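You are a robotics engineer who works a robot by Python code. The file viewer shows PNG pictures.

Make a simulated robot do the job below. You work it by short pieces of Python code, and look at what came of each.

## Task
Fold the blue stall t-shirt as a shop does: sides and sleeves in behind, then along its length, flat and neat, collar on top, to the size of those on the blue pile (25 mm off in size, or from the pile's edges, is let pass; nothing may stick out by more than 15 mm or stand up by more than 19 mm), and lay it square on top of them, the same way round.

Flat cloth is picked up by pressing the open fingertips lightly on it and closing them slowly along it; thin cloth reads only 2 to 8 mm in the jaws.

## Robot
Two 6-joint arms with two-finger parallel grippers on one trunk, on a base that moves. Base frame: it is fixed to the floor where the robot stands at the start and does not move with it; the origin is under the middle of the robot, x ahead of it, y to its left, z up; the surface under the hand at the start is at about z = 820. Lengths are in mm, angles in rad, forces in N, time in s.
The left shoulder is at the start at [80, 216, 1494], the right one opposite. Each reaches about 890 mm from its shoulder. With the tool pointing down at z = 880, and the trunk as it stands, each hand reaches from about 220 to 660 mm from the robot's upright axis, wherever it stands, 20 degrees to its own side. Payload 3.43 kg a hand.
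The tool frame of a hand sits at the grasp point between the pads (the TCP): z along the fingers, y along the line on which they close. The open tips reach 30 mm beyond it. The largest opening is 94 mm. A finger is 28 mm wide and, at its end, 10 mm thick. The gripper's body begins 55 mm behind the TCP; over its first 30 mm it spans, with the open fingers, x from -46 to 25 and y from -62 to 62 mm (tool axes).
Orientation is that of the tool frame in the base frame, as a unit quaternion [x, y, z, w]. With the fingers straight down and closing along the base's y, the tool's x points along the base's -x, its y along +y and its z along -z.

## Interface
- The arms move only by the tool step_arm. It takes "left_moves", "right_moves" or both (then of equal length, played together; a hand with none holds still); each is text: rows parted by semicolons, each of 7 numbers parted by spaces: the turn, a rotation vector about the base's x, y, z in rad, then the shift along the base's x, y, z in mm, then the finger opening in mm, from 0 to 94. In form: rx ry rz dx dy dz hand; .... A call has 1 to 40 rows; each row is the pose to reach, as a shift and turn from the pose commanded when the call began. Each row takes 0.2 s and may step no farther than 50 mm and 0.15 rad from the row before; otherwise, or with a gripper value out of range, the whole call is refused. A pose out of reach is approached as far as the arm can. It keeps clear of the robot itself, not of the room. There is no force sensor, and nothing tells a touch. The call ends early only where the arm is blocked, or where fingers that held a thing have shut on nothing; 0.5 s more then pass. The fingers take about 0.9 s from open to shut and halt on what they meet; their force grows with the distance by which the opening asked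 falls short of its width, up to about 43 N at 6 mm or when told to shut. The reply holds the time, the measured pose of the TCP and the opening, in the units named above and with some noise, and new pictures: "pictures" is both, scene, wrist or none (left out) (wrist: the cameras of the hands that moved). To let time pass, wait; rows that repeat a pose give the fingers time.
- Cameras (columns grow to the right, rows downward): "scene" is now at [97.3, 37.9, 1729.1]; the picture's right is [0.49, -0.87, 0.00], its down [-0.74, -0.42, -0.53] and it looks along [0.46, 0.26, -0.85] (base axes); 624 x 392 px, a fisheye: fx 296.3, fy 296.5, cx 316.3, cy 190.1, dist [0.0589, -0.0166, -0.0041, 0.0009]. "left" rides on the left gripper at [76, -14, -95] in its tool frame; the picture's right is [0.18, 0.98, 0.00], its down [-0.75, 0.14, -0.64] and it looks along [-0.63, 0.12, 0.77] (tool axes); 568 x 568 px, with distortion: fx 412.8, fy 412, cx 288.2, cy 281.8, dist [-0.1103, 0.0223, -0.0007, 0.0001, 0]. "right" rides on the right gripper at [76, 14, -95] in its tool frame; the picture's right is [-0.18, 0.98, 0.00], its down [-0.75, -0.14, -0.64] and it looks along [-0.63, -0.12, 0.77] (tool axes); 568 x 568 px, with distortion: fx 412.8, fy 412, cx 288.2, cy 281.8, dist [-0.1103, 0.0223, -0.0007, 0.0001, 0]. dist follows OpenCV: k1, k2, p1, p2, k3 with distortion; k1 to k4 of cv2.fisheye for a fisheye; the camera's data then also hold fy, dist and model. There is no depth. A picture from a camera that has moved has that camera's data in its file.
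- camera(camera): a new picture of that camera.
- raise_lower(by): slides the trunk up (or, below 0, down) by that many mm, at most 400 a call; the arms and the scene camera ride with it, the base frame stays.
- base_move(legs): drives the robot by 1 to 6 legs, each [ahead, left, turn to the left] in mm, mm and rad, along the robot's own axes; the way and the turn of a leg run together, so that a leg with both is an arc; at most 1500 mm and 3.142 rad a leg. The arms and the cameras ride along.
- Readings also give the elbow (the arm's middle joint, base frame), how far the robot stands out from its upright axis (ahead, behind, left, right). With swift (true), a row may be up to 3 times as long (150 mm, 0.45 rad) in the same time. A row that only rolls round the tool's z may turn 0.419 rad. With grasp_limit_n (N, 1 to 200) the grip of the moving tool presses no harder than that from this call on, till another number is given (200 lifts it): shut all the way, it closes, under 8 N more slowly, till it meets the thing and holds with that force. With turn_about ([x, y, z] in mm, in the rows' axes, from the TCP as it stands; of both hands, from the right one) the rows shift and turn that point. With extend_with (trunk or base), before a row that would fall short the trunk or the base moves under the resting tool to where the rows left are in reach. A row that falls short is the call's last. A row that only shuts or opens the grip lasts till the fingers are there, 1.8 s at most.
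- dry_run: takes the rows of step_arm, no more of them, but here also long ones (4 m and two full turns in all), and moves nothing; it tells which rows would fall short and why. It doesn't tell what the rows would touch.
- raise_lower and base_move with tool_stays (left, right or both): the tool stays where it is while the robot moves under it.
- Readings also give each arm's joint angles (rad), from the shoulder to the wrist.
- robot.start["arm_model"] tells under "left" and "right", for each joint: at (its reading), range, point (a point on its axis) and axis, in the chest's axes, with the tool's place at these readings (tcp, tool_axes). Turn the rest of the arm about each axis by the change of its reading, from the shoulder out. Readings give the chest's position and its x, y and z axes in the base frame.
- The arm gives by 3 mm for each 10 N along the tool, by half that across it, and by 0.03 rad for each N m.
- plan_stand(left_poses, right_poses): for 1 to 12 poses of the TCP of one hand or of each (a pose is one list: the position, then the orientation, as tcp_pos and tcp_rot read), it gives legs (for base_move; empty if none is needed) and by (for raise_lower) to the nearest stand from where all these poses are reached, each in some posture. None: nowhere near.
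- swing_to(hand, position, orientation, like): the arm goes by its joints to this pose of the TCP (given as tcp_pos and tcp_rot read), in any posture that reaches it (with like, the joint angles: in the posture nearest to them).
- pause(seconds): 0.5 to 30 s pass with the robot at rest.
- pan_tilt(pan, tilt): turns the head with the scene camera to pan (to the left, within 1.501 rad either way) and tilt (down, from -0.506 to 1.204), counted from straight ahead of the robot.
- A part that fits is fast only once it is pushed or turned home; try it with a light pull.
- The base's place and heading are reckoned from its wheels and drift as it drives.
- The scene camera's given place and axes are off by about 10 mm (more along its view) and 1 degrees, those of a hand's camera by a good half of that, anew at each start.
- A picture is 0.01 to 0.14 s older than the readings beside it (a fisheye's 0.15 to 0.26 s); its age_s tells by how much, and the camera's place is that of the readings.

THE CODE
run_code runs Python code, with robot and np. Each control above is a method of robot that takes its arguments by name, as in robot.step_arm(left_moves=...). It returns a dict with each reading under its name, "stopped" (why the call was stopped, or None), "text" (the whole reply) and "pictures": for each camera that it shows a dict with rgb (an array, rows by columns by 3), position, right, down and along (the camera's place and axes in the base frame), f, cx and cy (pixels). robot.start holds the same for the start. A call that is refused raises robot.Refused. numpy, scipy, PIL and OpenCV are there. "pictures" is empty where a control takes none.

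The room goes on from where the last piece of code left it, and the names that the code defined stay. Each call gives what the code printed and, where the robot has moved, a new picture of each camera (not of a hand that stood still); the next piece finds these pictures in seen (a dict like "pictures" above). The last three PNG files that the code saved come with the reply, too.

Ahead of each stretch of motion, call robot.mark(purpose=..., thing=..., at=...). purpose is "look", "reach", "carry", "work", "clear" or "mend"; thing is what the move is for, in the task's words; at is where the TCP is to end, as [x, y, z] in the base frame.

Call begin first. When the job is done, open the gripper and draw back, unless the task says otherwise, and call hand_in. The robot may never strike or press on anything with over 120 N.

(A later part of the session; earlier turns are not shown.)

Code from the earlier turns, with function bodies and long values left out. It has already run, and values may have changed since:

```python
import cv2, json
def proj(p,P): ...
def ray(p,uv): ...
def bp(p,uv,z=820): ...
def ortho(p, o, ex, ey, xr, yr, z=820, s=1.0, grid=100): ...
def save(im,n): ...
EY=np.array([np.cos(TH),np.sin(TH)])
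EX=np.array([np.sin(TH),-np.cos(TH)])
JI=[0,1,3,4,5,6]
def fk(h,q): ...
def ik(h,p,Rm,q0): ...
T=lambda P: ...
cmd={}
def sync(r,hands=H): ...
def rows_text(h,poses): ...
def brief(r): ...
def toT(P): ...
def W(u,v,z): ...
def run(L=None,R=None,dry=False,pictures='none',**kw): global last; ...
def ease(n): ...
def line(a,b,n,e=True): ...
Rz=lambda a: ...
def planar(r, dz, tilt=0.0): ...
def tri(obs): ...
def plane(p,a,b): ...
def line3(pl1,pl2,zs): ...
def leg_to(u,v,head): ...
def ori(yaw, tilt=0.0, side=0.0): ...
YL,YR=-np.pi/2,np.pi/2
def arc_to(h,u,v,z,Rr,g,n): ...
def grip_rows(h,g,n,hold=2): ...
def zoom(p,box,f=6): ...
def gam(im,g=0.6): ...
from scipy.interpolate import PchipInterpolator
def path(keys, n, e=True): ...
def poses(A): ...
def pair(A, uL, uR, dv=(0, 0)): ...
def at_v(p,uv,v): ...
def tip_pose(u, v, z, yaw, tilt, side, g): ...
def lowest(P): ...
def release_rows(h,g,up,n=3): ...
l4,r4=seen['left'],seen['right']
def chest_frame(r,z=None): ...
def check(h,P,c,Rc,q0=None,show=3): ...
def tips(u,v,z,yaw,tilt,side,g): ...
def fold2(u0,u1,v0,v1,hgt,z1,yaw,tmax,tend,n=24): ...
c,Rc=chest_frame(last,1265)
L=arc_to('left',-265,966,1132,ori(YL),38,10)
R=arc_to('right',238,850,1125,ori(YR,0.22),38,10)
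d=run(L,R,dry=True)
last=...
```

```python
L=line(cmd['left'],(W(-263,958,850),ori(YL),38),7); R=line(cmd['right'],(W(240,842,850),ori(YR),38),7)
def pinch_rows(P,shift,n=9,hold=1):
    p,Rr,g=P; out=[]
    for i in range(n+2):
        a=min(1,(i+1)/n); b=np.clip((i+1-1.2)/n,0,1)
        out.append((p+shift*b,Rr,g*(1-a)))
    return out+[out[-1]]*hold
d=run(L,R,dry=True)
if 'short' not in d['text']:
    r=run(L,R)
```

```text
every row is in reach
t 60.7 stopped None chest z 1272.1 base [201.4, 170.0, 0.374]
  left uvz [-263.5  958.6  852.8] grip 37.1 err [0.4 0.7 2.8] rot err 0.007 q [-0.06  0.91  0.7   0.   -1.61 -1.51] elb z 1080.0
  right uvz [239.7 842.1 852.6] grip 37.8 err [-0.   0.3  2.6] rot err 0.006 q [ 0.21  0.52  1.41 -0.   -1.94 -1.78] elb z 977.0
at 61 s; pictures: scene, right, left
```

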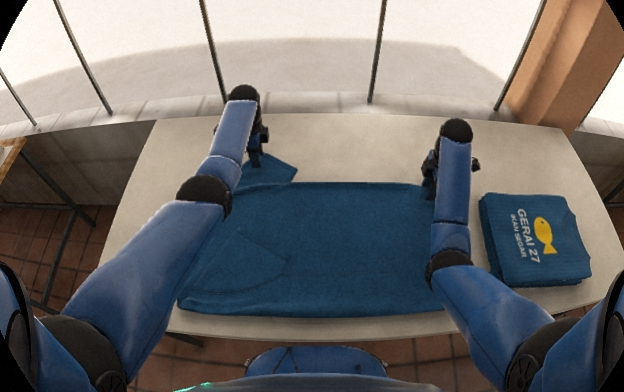

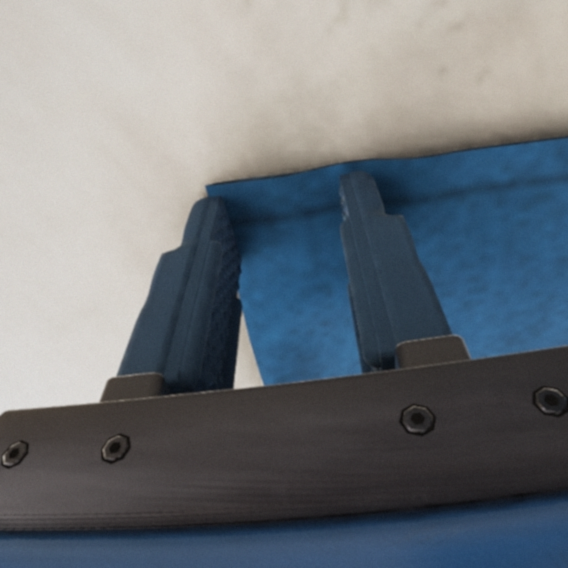

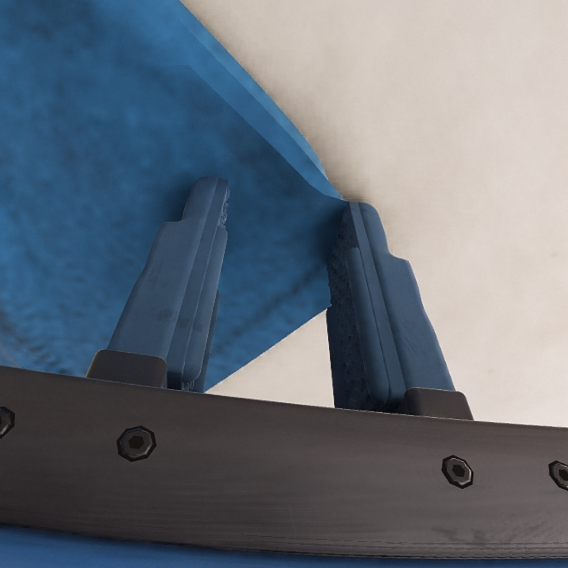

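```python
EX3=np.r_[EX,0]; EY3=np.r_[EY,0]
robot.mark(purpose="work",thing="far sleeve and side of the blue t-shirt",at=(cmd['left'][0]-16*EY3).tolist())
r=run(pinch_rows(cmd['left'],-16*EY3),pinch_rows(cmd['right'],-16*EY3))
save(gam(np.hstack([zoom(seen['right'],(210,140,340,260)),zoom(seen['left'],(225,130,355,250))])),'c.png') if False else None
l3=robot.camera(camera='left')['pictures']['left']; r3=robot.camera(camera='right')['pictures']['right']
save(gam(np.hstack([zoom(r3,(210,140,340,260)),zoom(l3,(225,130,355,250))])),'c.png')
```

```text
t 63.7 stopped None chest z 1272.0 base [201.4, 169.9, 0.374]
  left uvz [-263.3  943.   853.2] grip 2.5 err [0.9 0.6 3.2] rot err 0.009 q [-0.06  0.83  0.87 -0.   -1.69 -1.52] elb z 1055.0
  right uvz [239.5 826.6 852.7] grip 4.5 err [0.4 0.7 2.7] rot err 0.008 q [ 0.21  0.48  1.49 -0.   -1.96 -1.79] elb z 968.0
at 64 s; pictures: scene, right, left, c.png
```

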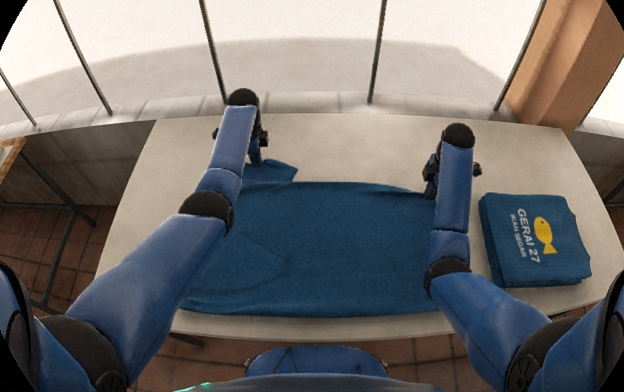

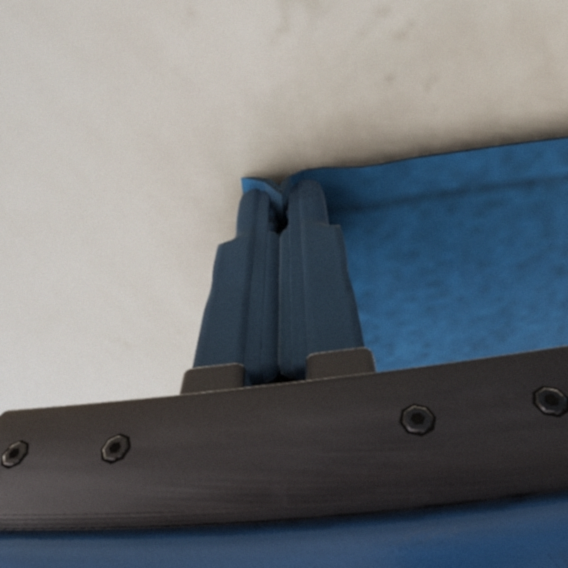

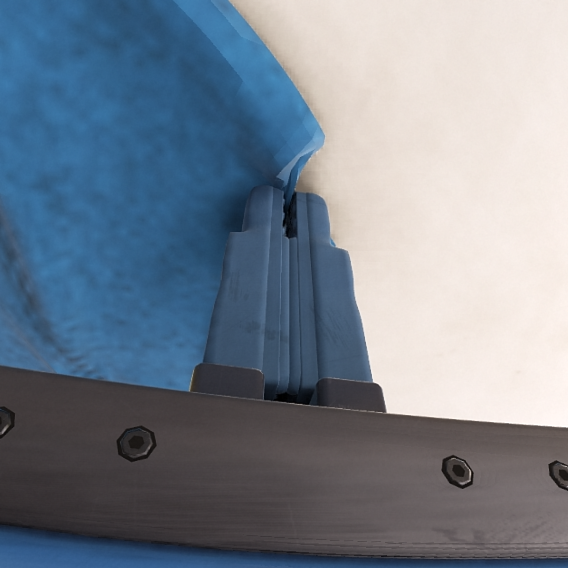

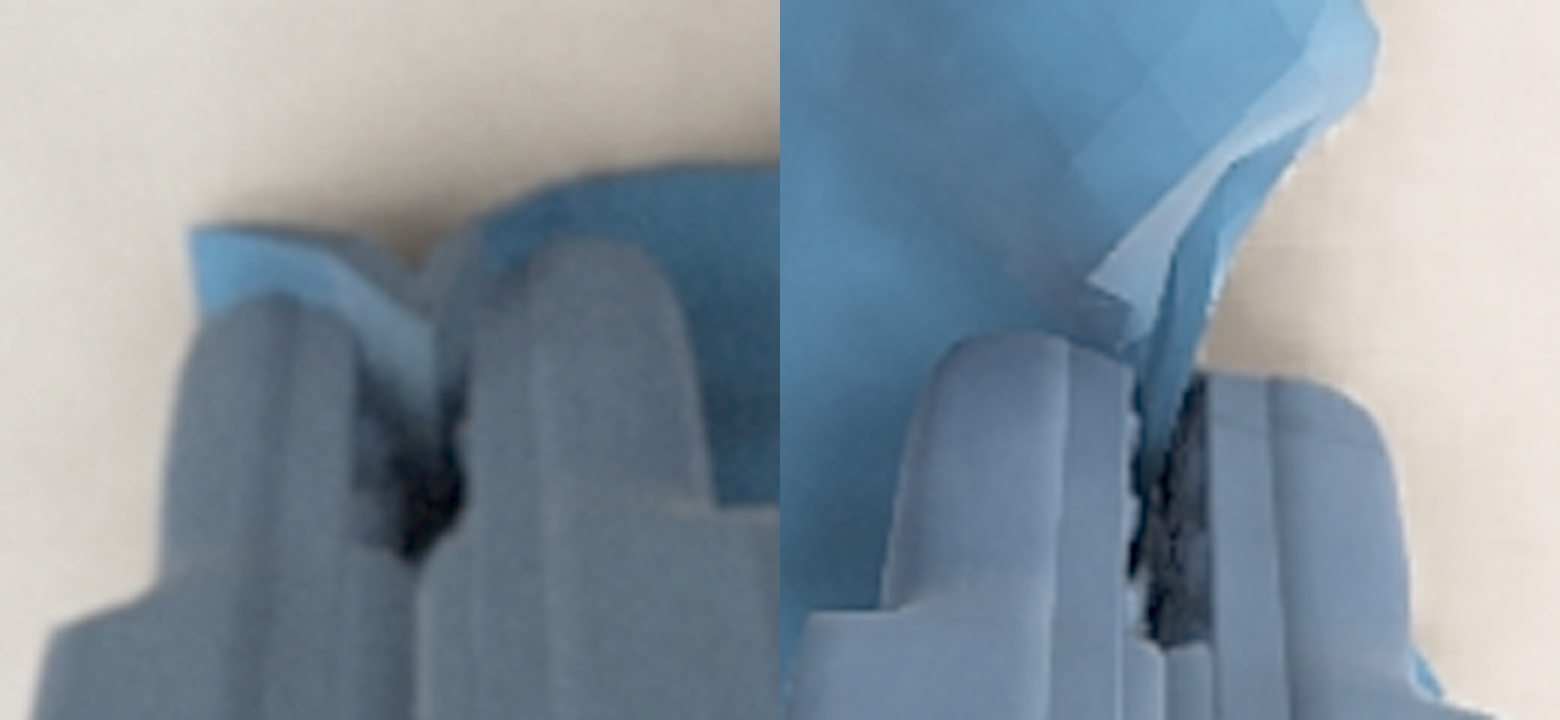

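```python
def foldp(t,u0,u1,v0,v1,hgt,z1,yaw,tmax,tend):
    ph=np.pi*t; tl=PchipInterpolator([0,0.12,0.45,0.75,1],[0,0.22,tmax*0.95,tmax,tend])(t)
    return tips(u0+(u1-u0)*t,v0+(v1-v0)*(1-np.cos(ph))/2,820+(z1-820)*t+hgt*np.sin(ph),yaw,float(tl),0,0)
FL=lambda t:foldp(t,-264,-270,942,600,158,850,YL,0.95,0.9)
FR=lambda t:foldp(t,239,238,826,722,52,846,YR,0.9,0.9)
ts=0.5*ease(14)
L=[FL(t) for t in ts]; R=[FR(t) for t in ts]
c,Rc=chest_frame(last,1470); ts2=0.5+0.5*ease(14)
check('left',[FL(t) for t in ts2],c,Rc,show=6); check('right',[FR(t) for t in ts2],c,Rc,show=6)
d=run(L,R,dry=True)
if 'short' not in d['text']:
    robot.mark(purpose="work",thing="far sleeve and side of the blue t-shirt",at=FL(1)[0].tolist())
    r=run(L,R)
```

```text
left 0 [-0.13 -0.31  2.06 -0.14 -0.84 -1.39] err 0 elbow [   6.  225. 1114.]
left 6 [-0.24 -0.62  2.11 -0.36 -0.58 -1.13] err 0 elbow [ -96.  258. 1154.]
left 12 [-0.34 -0.65  1.83 -0.74 -0.4  -0.66] err 0 elbow [ -99.  279. 1159.]
left 13 [-0.34 -0.64  1.8  -0.75 -0.39 -0.64] err 0 elbow [ -96.  277. 1157.]
right 0 [ 0.39 -0.18  1.65  0.48 -0.69 -2.21] err 0 elbow [  52. -204. 1107.]
right 6 [ 0.44 -0.27  1.67  0.6  -0.65 -2.36] err 0 elbow [  26. -190. 1111.]
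right 12 [ 0.47 -0.28  1.59  0.7  -0.59 -2.49] err 0 elbow [  23. -187. 1111.]
right 13 [ 0.47 -0.27  1.58  0.71 -0.58 -2.5 ] err 0 elbow [  24. -187. 1111.]
every row is in reach
t 67.0 stopped None chest z 1271.9 base [201.4, 169.9, 0.374]
  left uvz [-267.   746.6 1010.9] grip 2.3 err [-0.6 -0.2 -0.4] rot err 0.001 q [-0.13 -0.02  2.5  -0.1  -1.56 -1.5 ] elb z 909.0
  right uvz [238.6 750.9 904.6] grip 4.3 err [-0.2 -0.1  0.2] rot err 0.003 q [ 0.38 -0.12  2.22  0.3  -1.29 -1.92] elb z 908.0
at 67 s; pictures: scene, right, left
```

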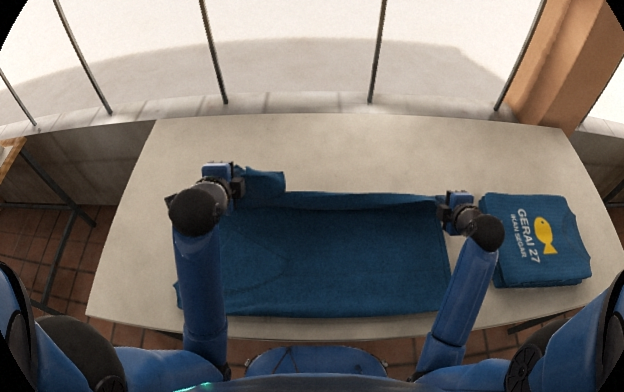

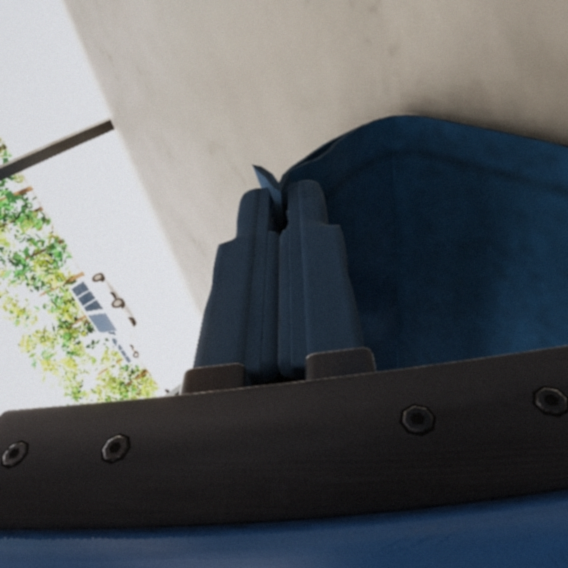

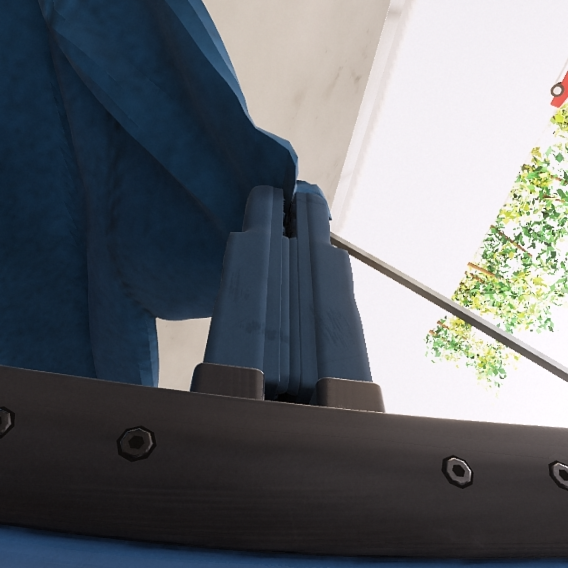

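```python
r=robot.raise_lower(by=190,tool_stays='both'); last=r; brief(r); sync(r)
L=[FL(t) for t in ts2]; R=[FR(t) for t in ts2]
d=run(L,R,dry=True)
if 'short' not in d['text']:
    r=run(L,R)
    save(ortho(robot.camera(camera='scene')['pictures']['scene'],(0,0),EX,EY,(-600,500),(400,1000),s=1.5,z=826),'o0.png')
```

```text
t 70.8 stopped None chest z 1461.5 base [201.4, 169.9, 0.374]
  left uvz [-267.1  747.6 1010.1] grip 2.3 err [ 0.3  0.2 -1.2] rot err 0.004 q [-0.13 -0.27  2.06 -0.13 -0.88 -1.41] elb z 1103.0
  right uvz [238.4 751.  904.3] grip 4.3 err [-0.2  0.1 -0.1] rot err 0.000 q [ 0.38 -0.18  1.67  0.45 -0.72 -2.18] elb z 1099.0
every row is in reach
t 74.3 stopped None chest z 1461.5 base [201.4, 169.9, 0.374]
  left uvz [-269.6  575.9  869.1] grip 2.3 err [-0.4 -0.5  0.5] rot err 0.003 q [-0.35 -0.65  1.83 -0.73 -0.41 -0.66] elb z 1151.0
  right uvz [238.4 698.4 865. ] grip 4.3 err [ 0.  -0.4  0.4] rot err 0.005 q [ 0.48 -0.28  1.62  0.69 -0.61 -2.48] elb z 1103.0
at 74 s; pictures: scene, right, left, o0.png
```

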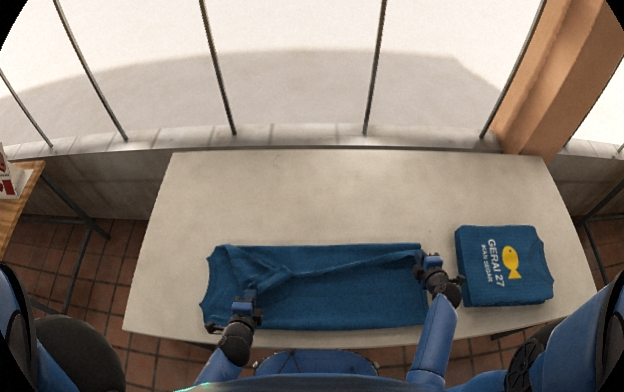

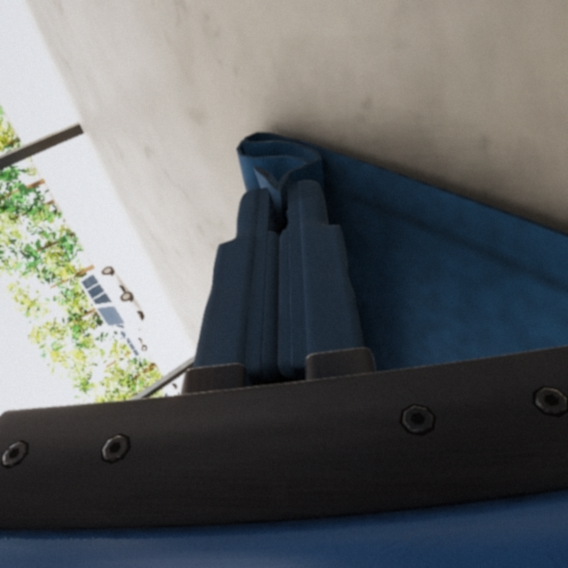

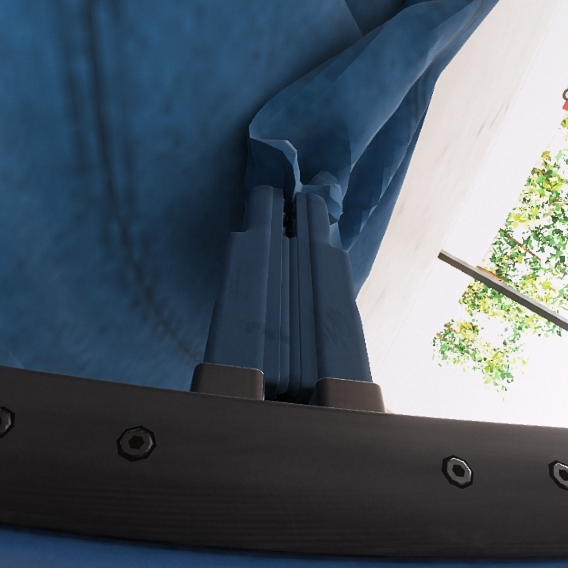

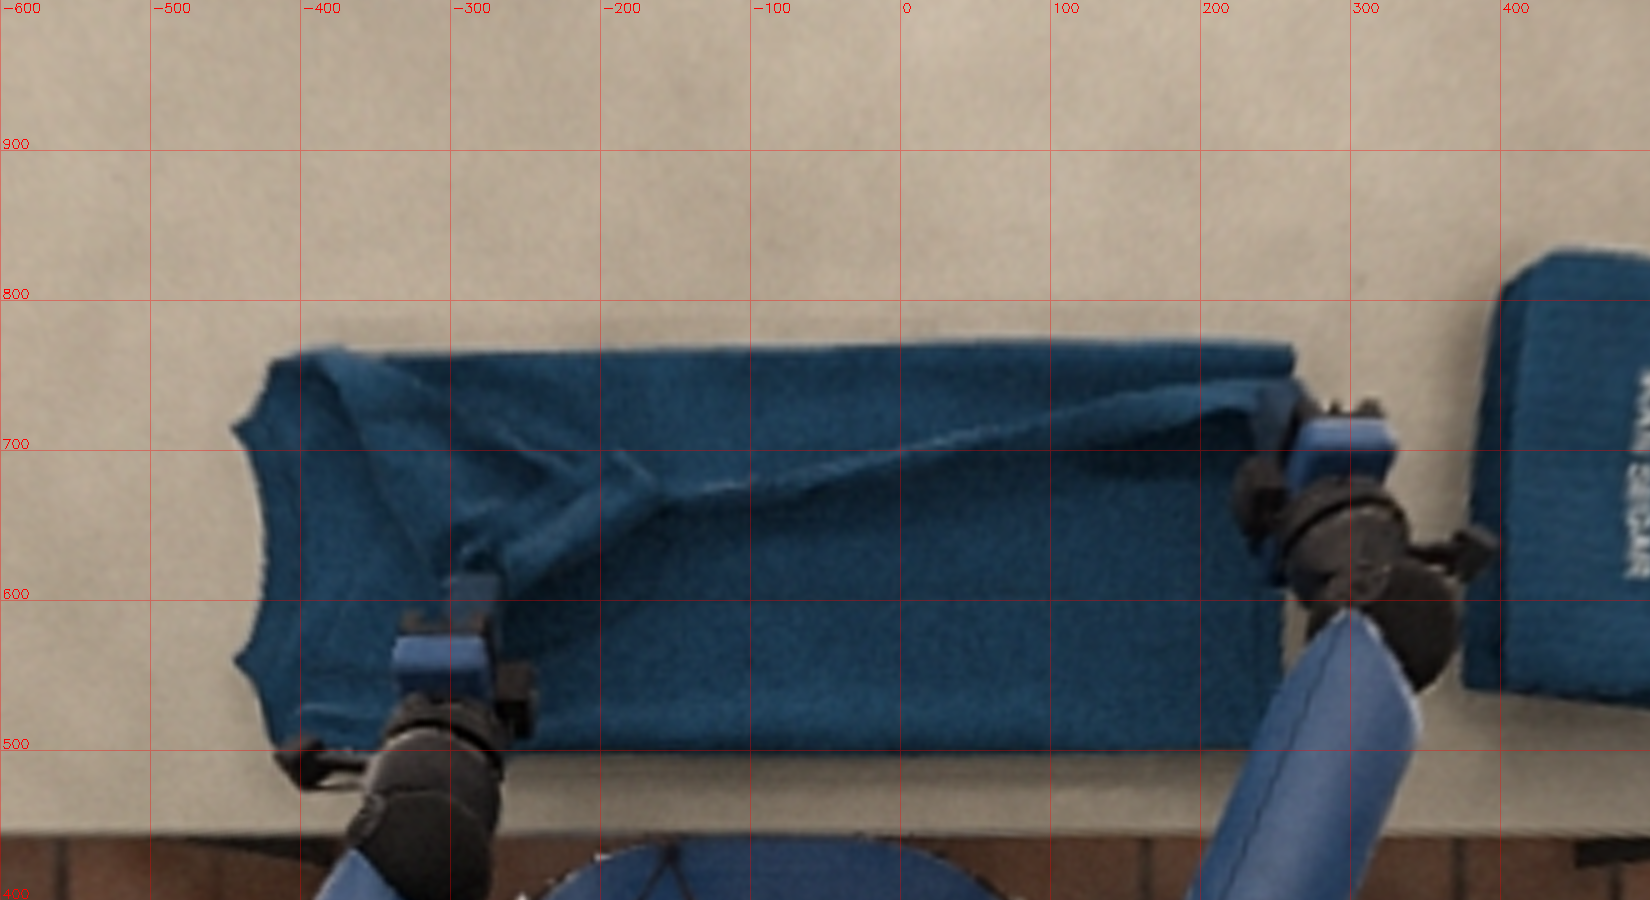

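```python
def avg(cam,n=6):
    ps=[robot.camera(camera=cam)['pictures'][cam] for _ in range(n)]
    p=dict(ps[-1]); p['rgb']=np.mean([q['rgb'].astype(float) for q in ps],0).round().astype(np.uint8); return p
def enh(im,lo=10,hi=150):
    g=im[...,2].astype(float)*0.6+im[...,1]*0.4
    return np.repeat((255*np.clip((g-lo)/(hi-lo),0,1)).astype(np.uint8)[...,None],3,2)
sc=avg('scene')
save(enh(ortho(sc,(0,0),EX,EY,(-480,320),(470,810),s=2.3,z=826,grid=0),30,115),'o0.png')
l3=avg('left',2)
save(gam(cv2.resize(l3['rgb'][:400],None,fx=2.5,fy=2.5,interpolation=cv2.INTER_CUBIC),0.6),'c.png')
```

```text
at 74 s; pictures: o0.png, c.png
```

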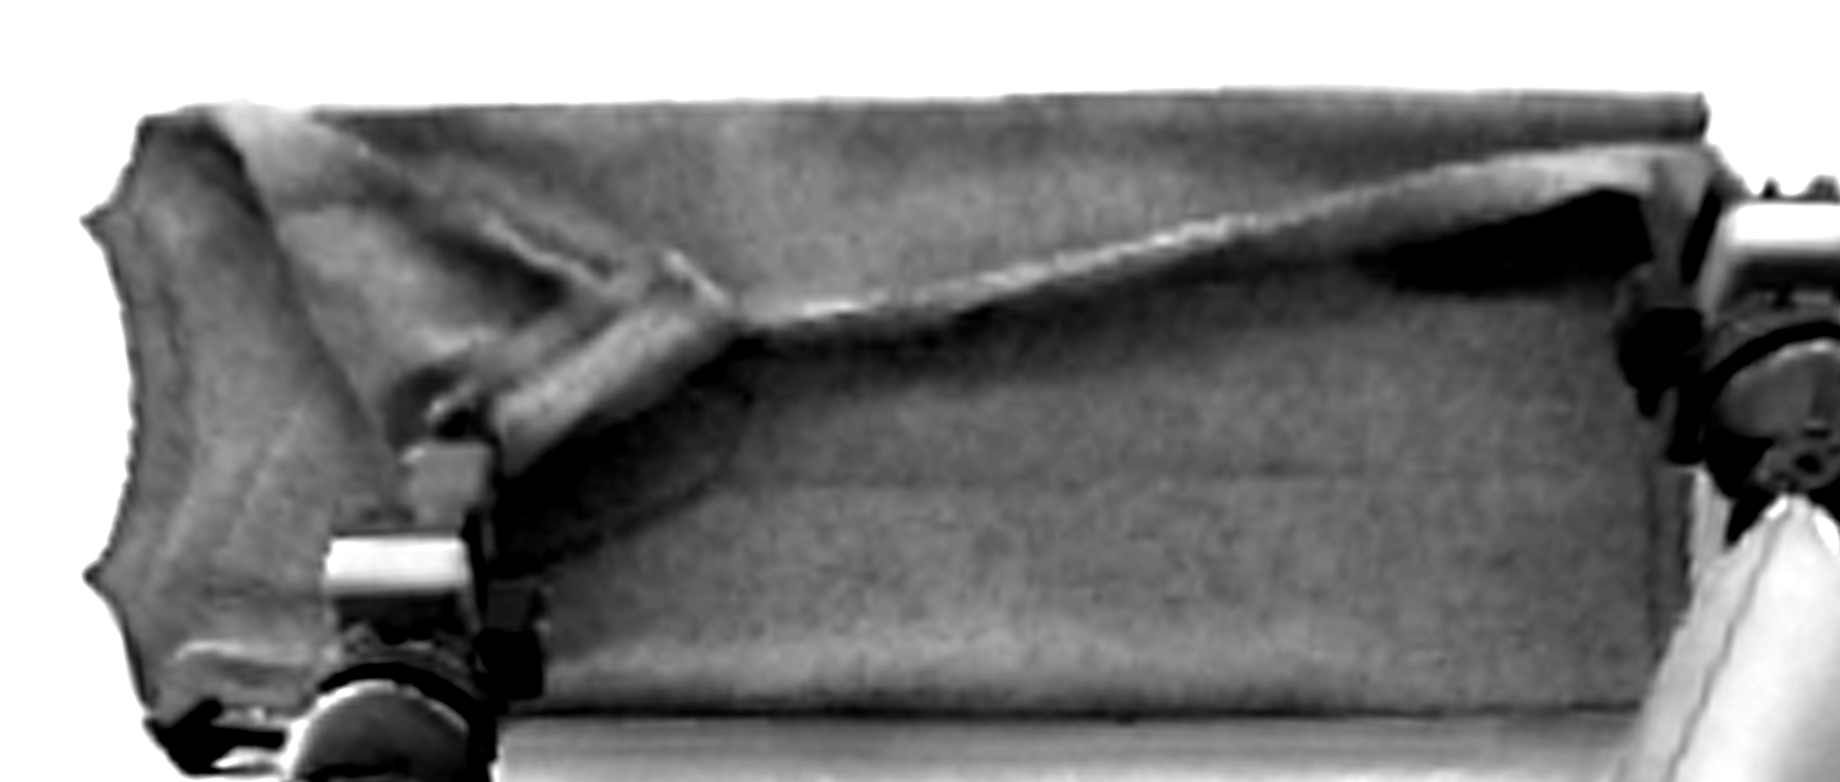

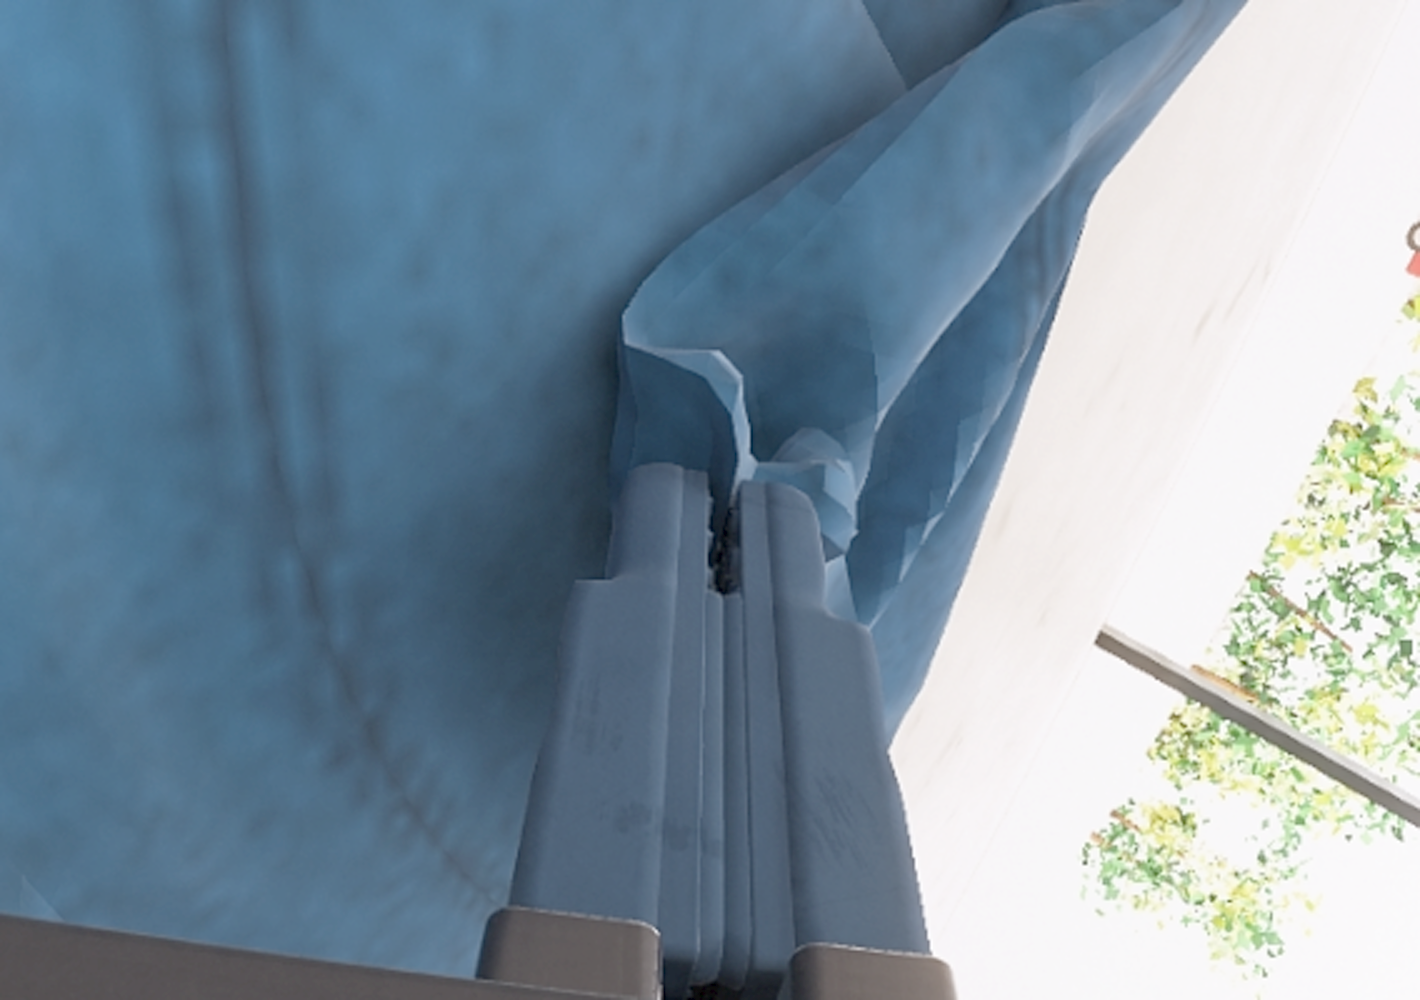

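```python
def slide_out(h,g,dirv,dist,dz=0,n=4):
    p,Rr,_=cmd[h]; out=[(p,Rr,g)]
    for i in range(n): out.append((p+(dirv*dist+np.array([0,0,dz]))*(i+1)/n,Rr,g))
    return out
L=slide_out('left',18,-EY3,42,2); R=slide_out('right',18,-EY3,48,-1)
def through(a,keys,n):
    return poses(path([a]+keys,n))
def key(P,yaw,tilt,side): return (*toT(P[0]),P[0][2],yaw,tilt,side,P[2])
L+=through(key(L[-1],YL,0.9,0),[(-285,530,915,YL,0.7,0,30),(-370,600,1000,YL,0.15,0,44)],10)
R+=through(key(R[-1],YR,0.9,0),[(238,640,915,YR,0.7,0.05,30),(238,660,1000,YR,0.15,0.05,44)],10)
d=run(L,R,dry=True)
if 'short' not in d['text']:
    robot.mark(purpose="clear",thing="blue t-shirt",at=L[-1][0].tolist())
    r=run(L,R)
    sc=avg('scene')
    save(ortho(sc,(0,0),EX,EY,(-480,320),(450,830),s=2.3,z=826,grid=50),'o0.png')
    save(enh(ortho(sc,(0,0),EX,EY,(-480,320),(450,830),s=2.3,z=826,grid=0),30,130),'o1.png')
```

```text
right hand would fall short: row 3, 4, 5, 6, 7, 8, 9, 10, 11, 12, 13 (row 3: the arm would meet the robot's body; short by 8.0 mm and 0.0 rad; another posture of the arm reaches the last pose; with extend_with the robot looks for a place from which the rows are in reach)
at 74 s; pictures: scene
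```

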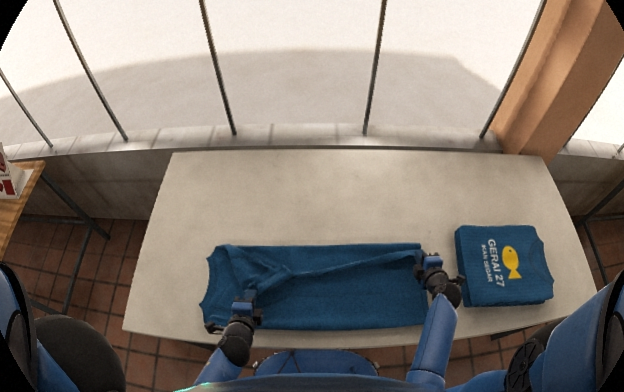

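```python
L=slide_out('left',18,-EY3,42,2)
R=[(cmd['right'][0],cmd['right'][1],18)]+[tips(238,722-48*(i+1)/4,846+0.4*i,YR,0.9,0.06*(i+1),18) for i in range(4)]
L+=through(key(L[-1],YL,0.9,0),[(-285,530,915,YL,0.7,0,30),(-370,600,1000,YL,0.15,0,44)],10)
R+=through(key(R[-1],YR,0.9,0.24),[(232,645,915,YR,0.65,0.28,30),(238,660,1000,YR,0.2,0.15,44)],10)
d=run(L,R,dry=True)
if 'short' not in d['text']:
    robot.mark(purpose="clear",thing="blue t-shirt",at=L[-1][0].tolist())
    r=run(L,R)
    sc=avg('scene')
    save(ortho(sc,(0,0),EX,EY,(-480,320),(450,830),s=2.3,z=826,grid=50),'o0.png')
    save(enh(ortho(sc,(0,0),EX,EY,(-480,320),(450,830),s=2.3,z=826,grid=0),30,130),'o1.png')
```

```text
every row is in reach
t 79.0 stopped None chest z 1461.5 base [201.4, 169.9, 0.374]
  left uvz [-370.2  600.  1001. ] grip 43.4 err [-0.   0.2  1. ] rot err 0.006 q [ 0.29 -0.26  2.27  0.04 -1.86 -1.84] elb z 1102.0
  right uvz [237.7 660.7 999.4] grip 43.4 err [ 0.6  0.5 -0.6] rot err 0.003 q [ 0.25 -0.11  2.12 -0.1  -1.78 -1.84] elb z 1097.0
at 79 s; pictures: scene, right, left, o0.png, o1.png
```

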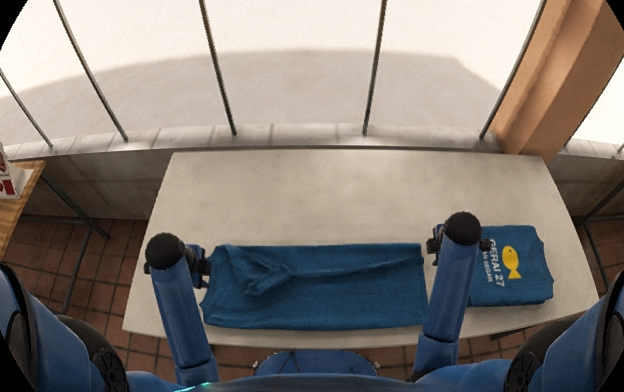

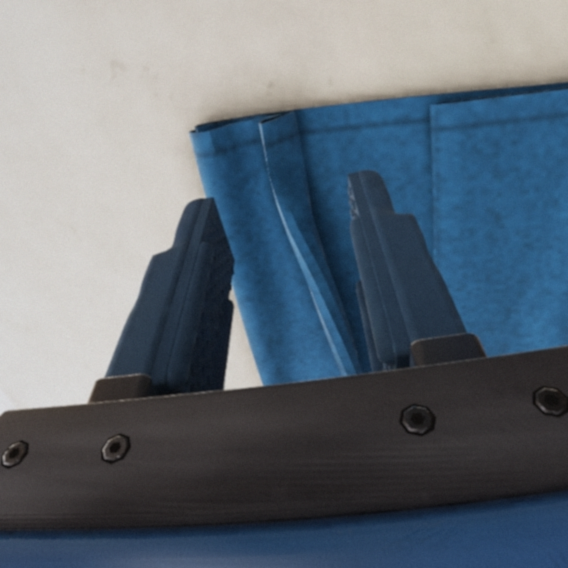

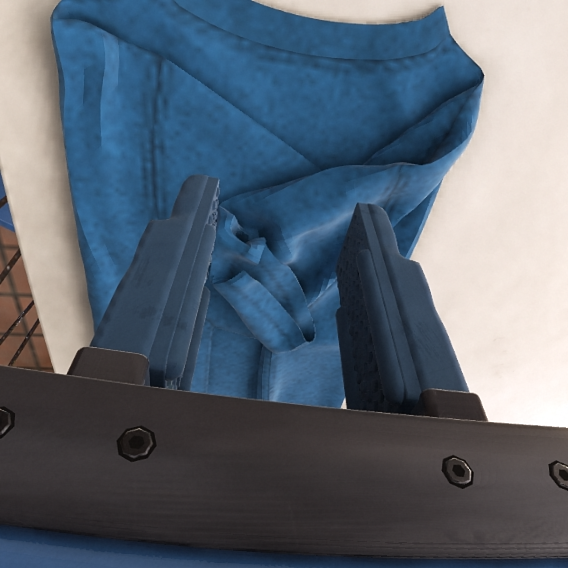

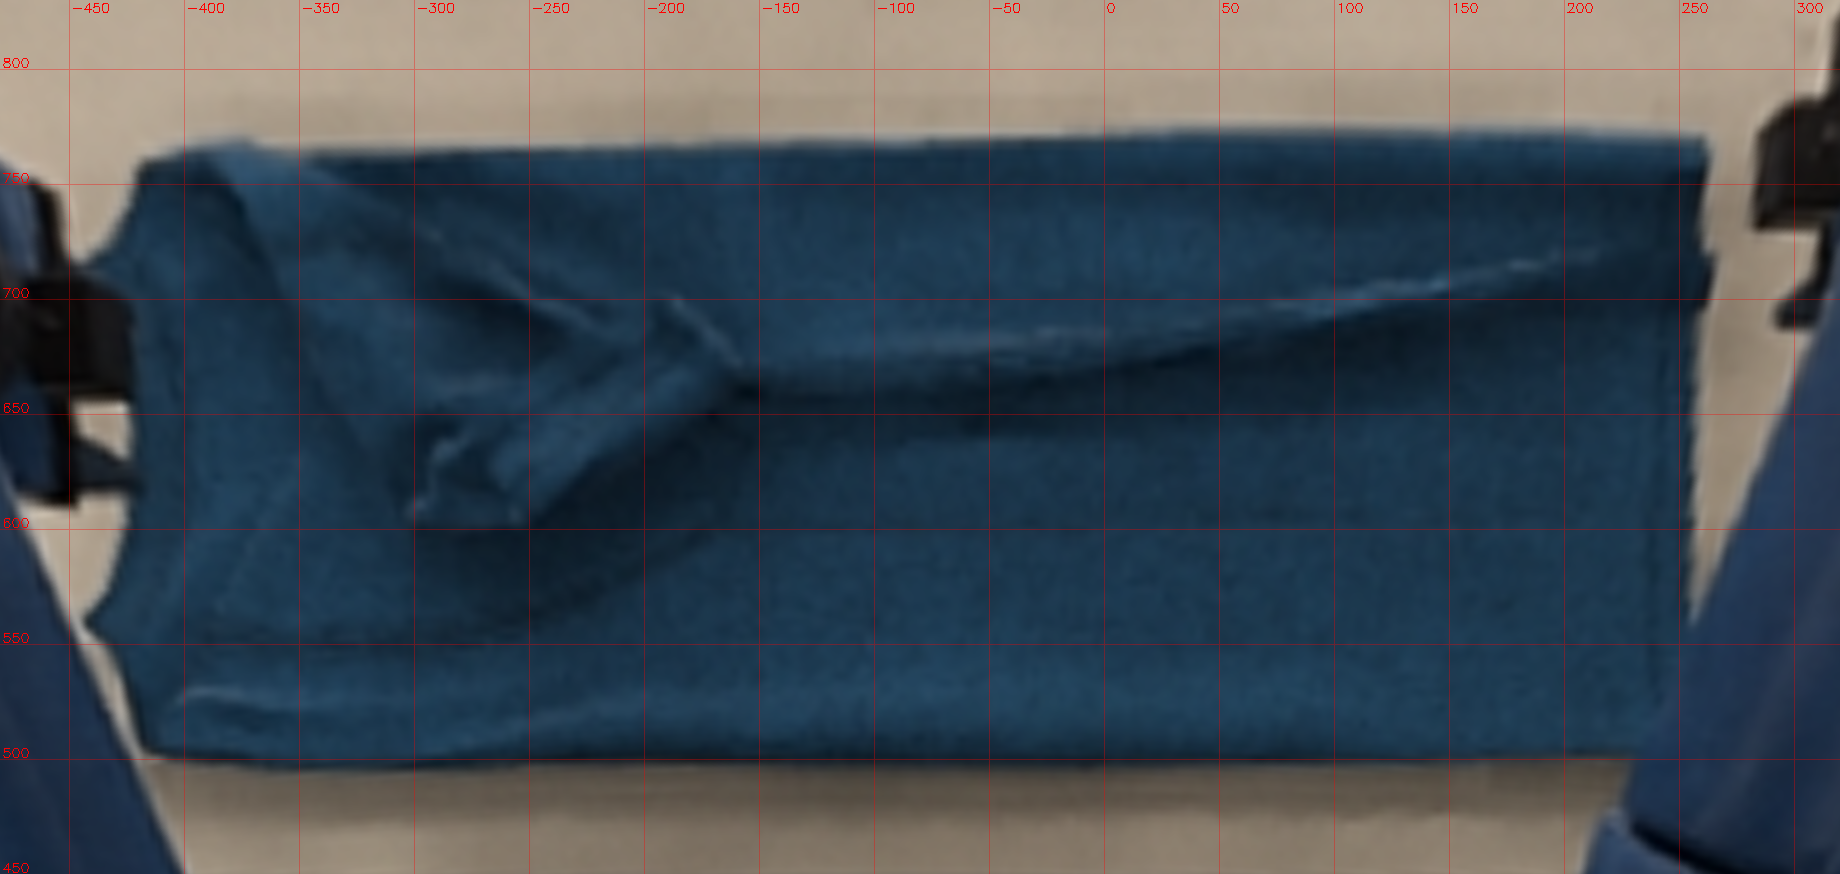

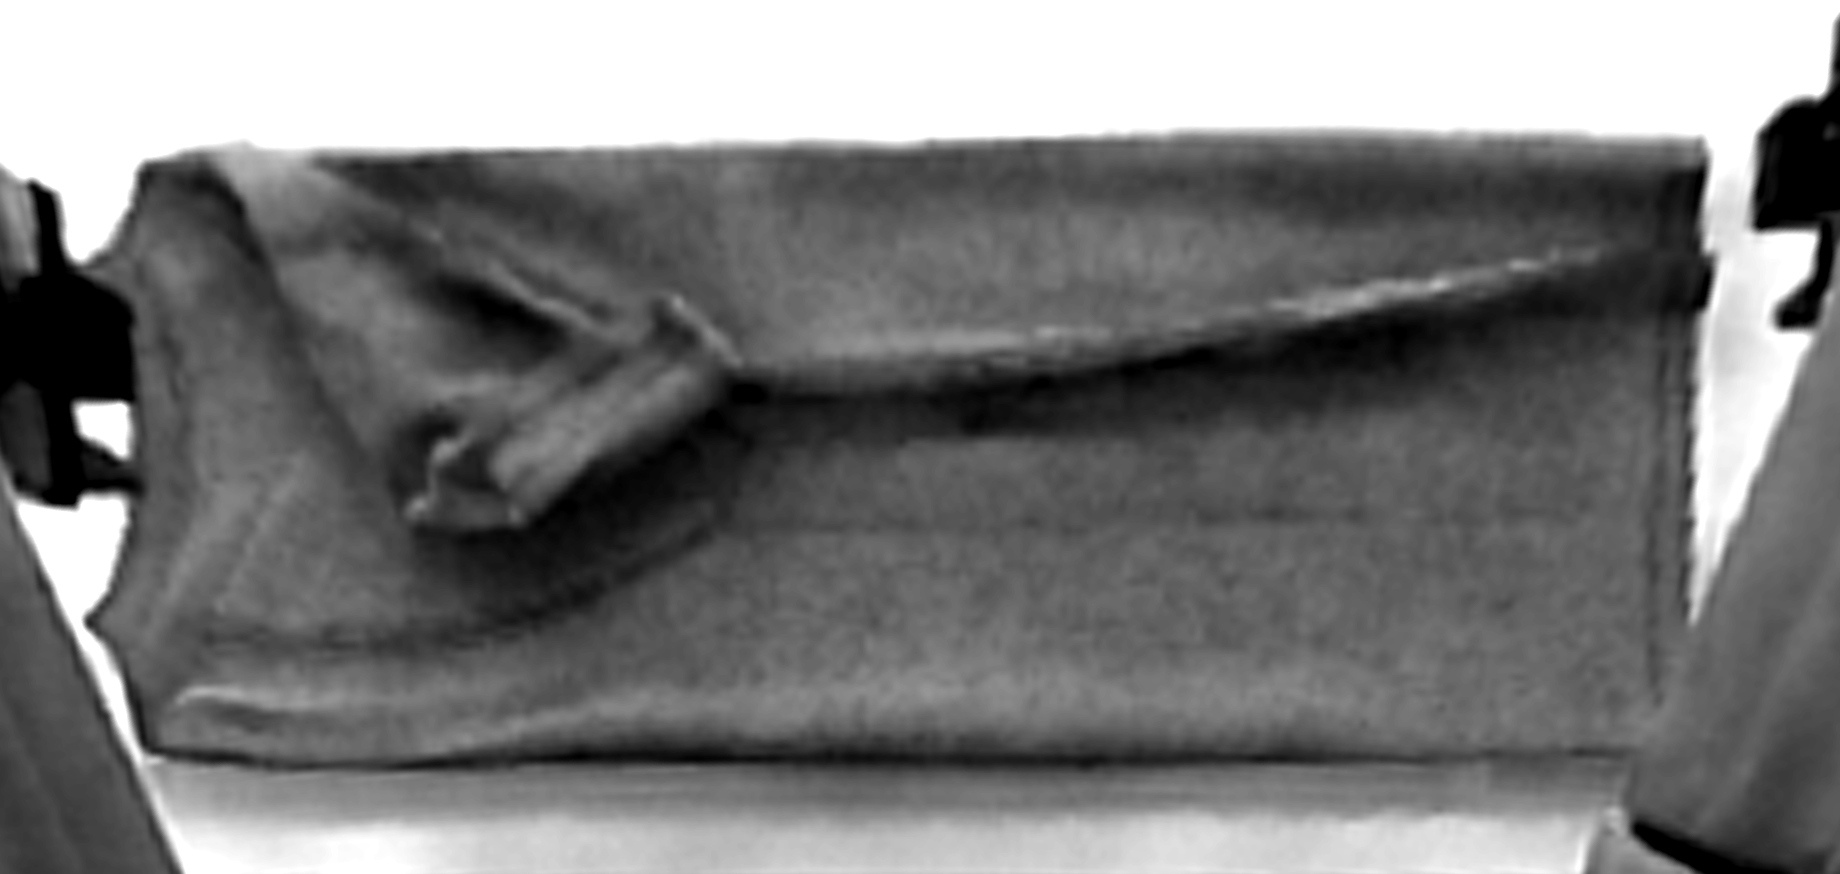

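```python
l5=avg('left',3); r5=avg('right',3); sc5=sc
save(gam(zoom(l5,(150,40,500,410),4),0.7),'c.png')
save(gam(zoom(r5,(170,70,470,400),4),0.7),'c2.png')
save(np.hstack([ortho(l5,(0,0),EX,EY,(-450,-130),(480,800),s=2.8,z=845,grid=25),gam(ortho(sc5,(0,0),EX,EY,(-450,-130),(480,800),s=2.8,z=845,grid=25),0.7)]),'o0.png')
```

```text
at 79 s; pictures: c.png, c2.png, o0.png
```

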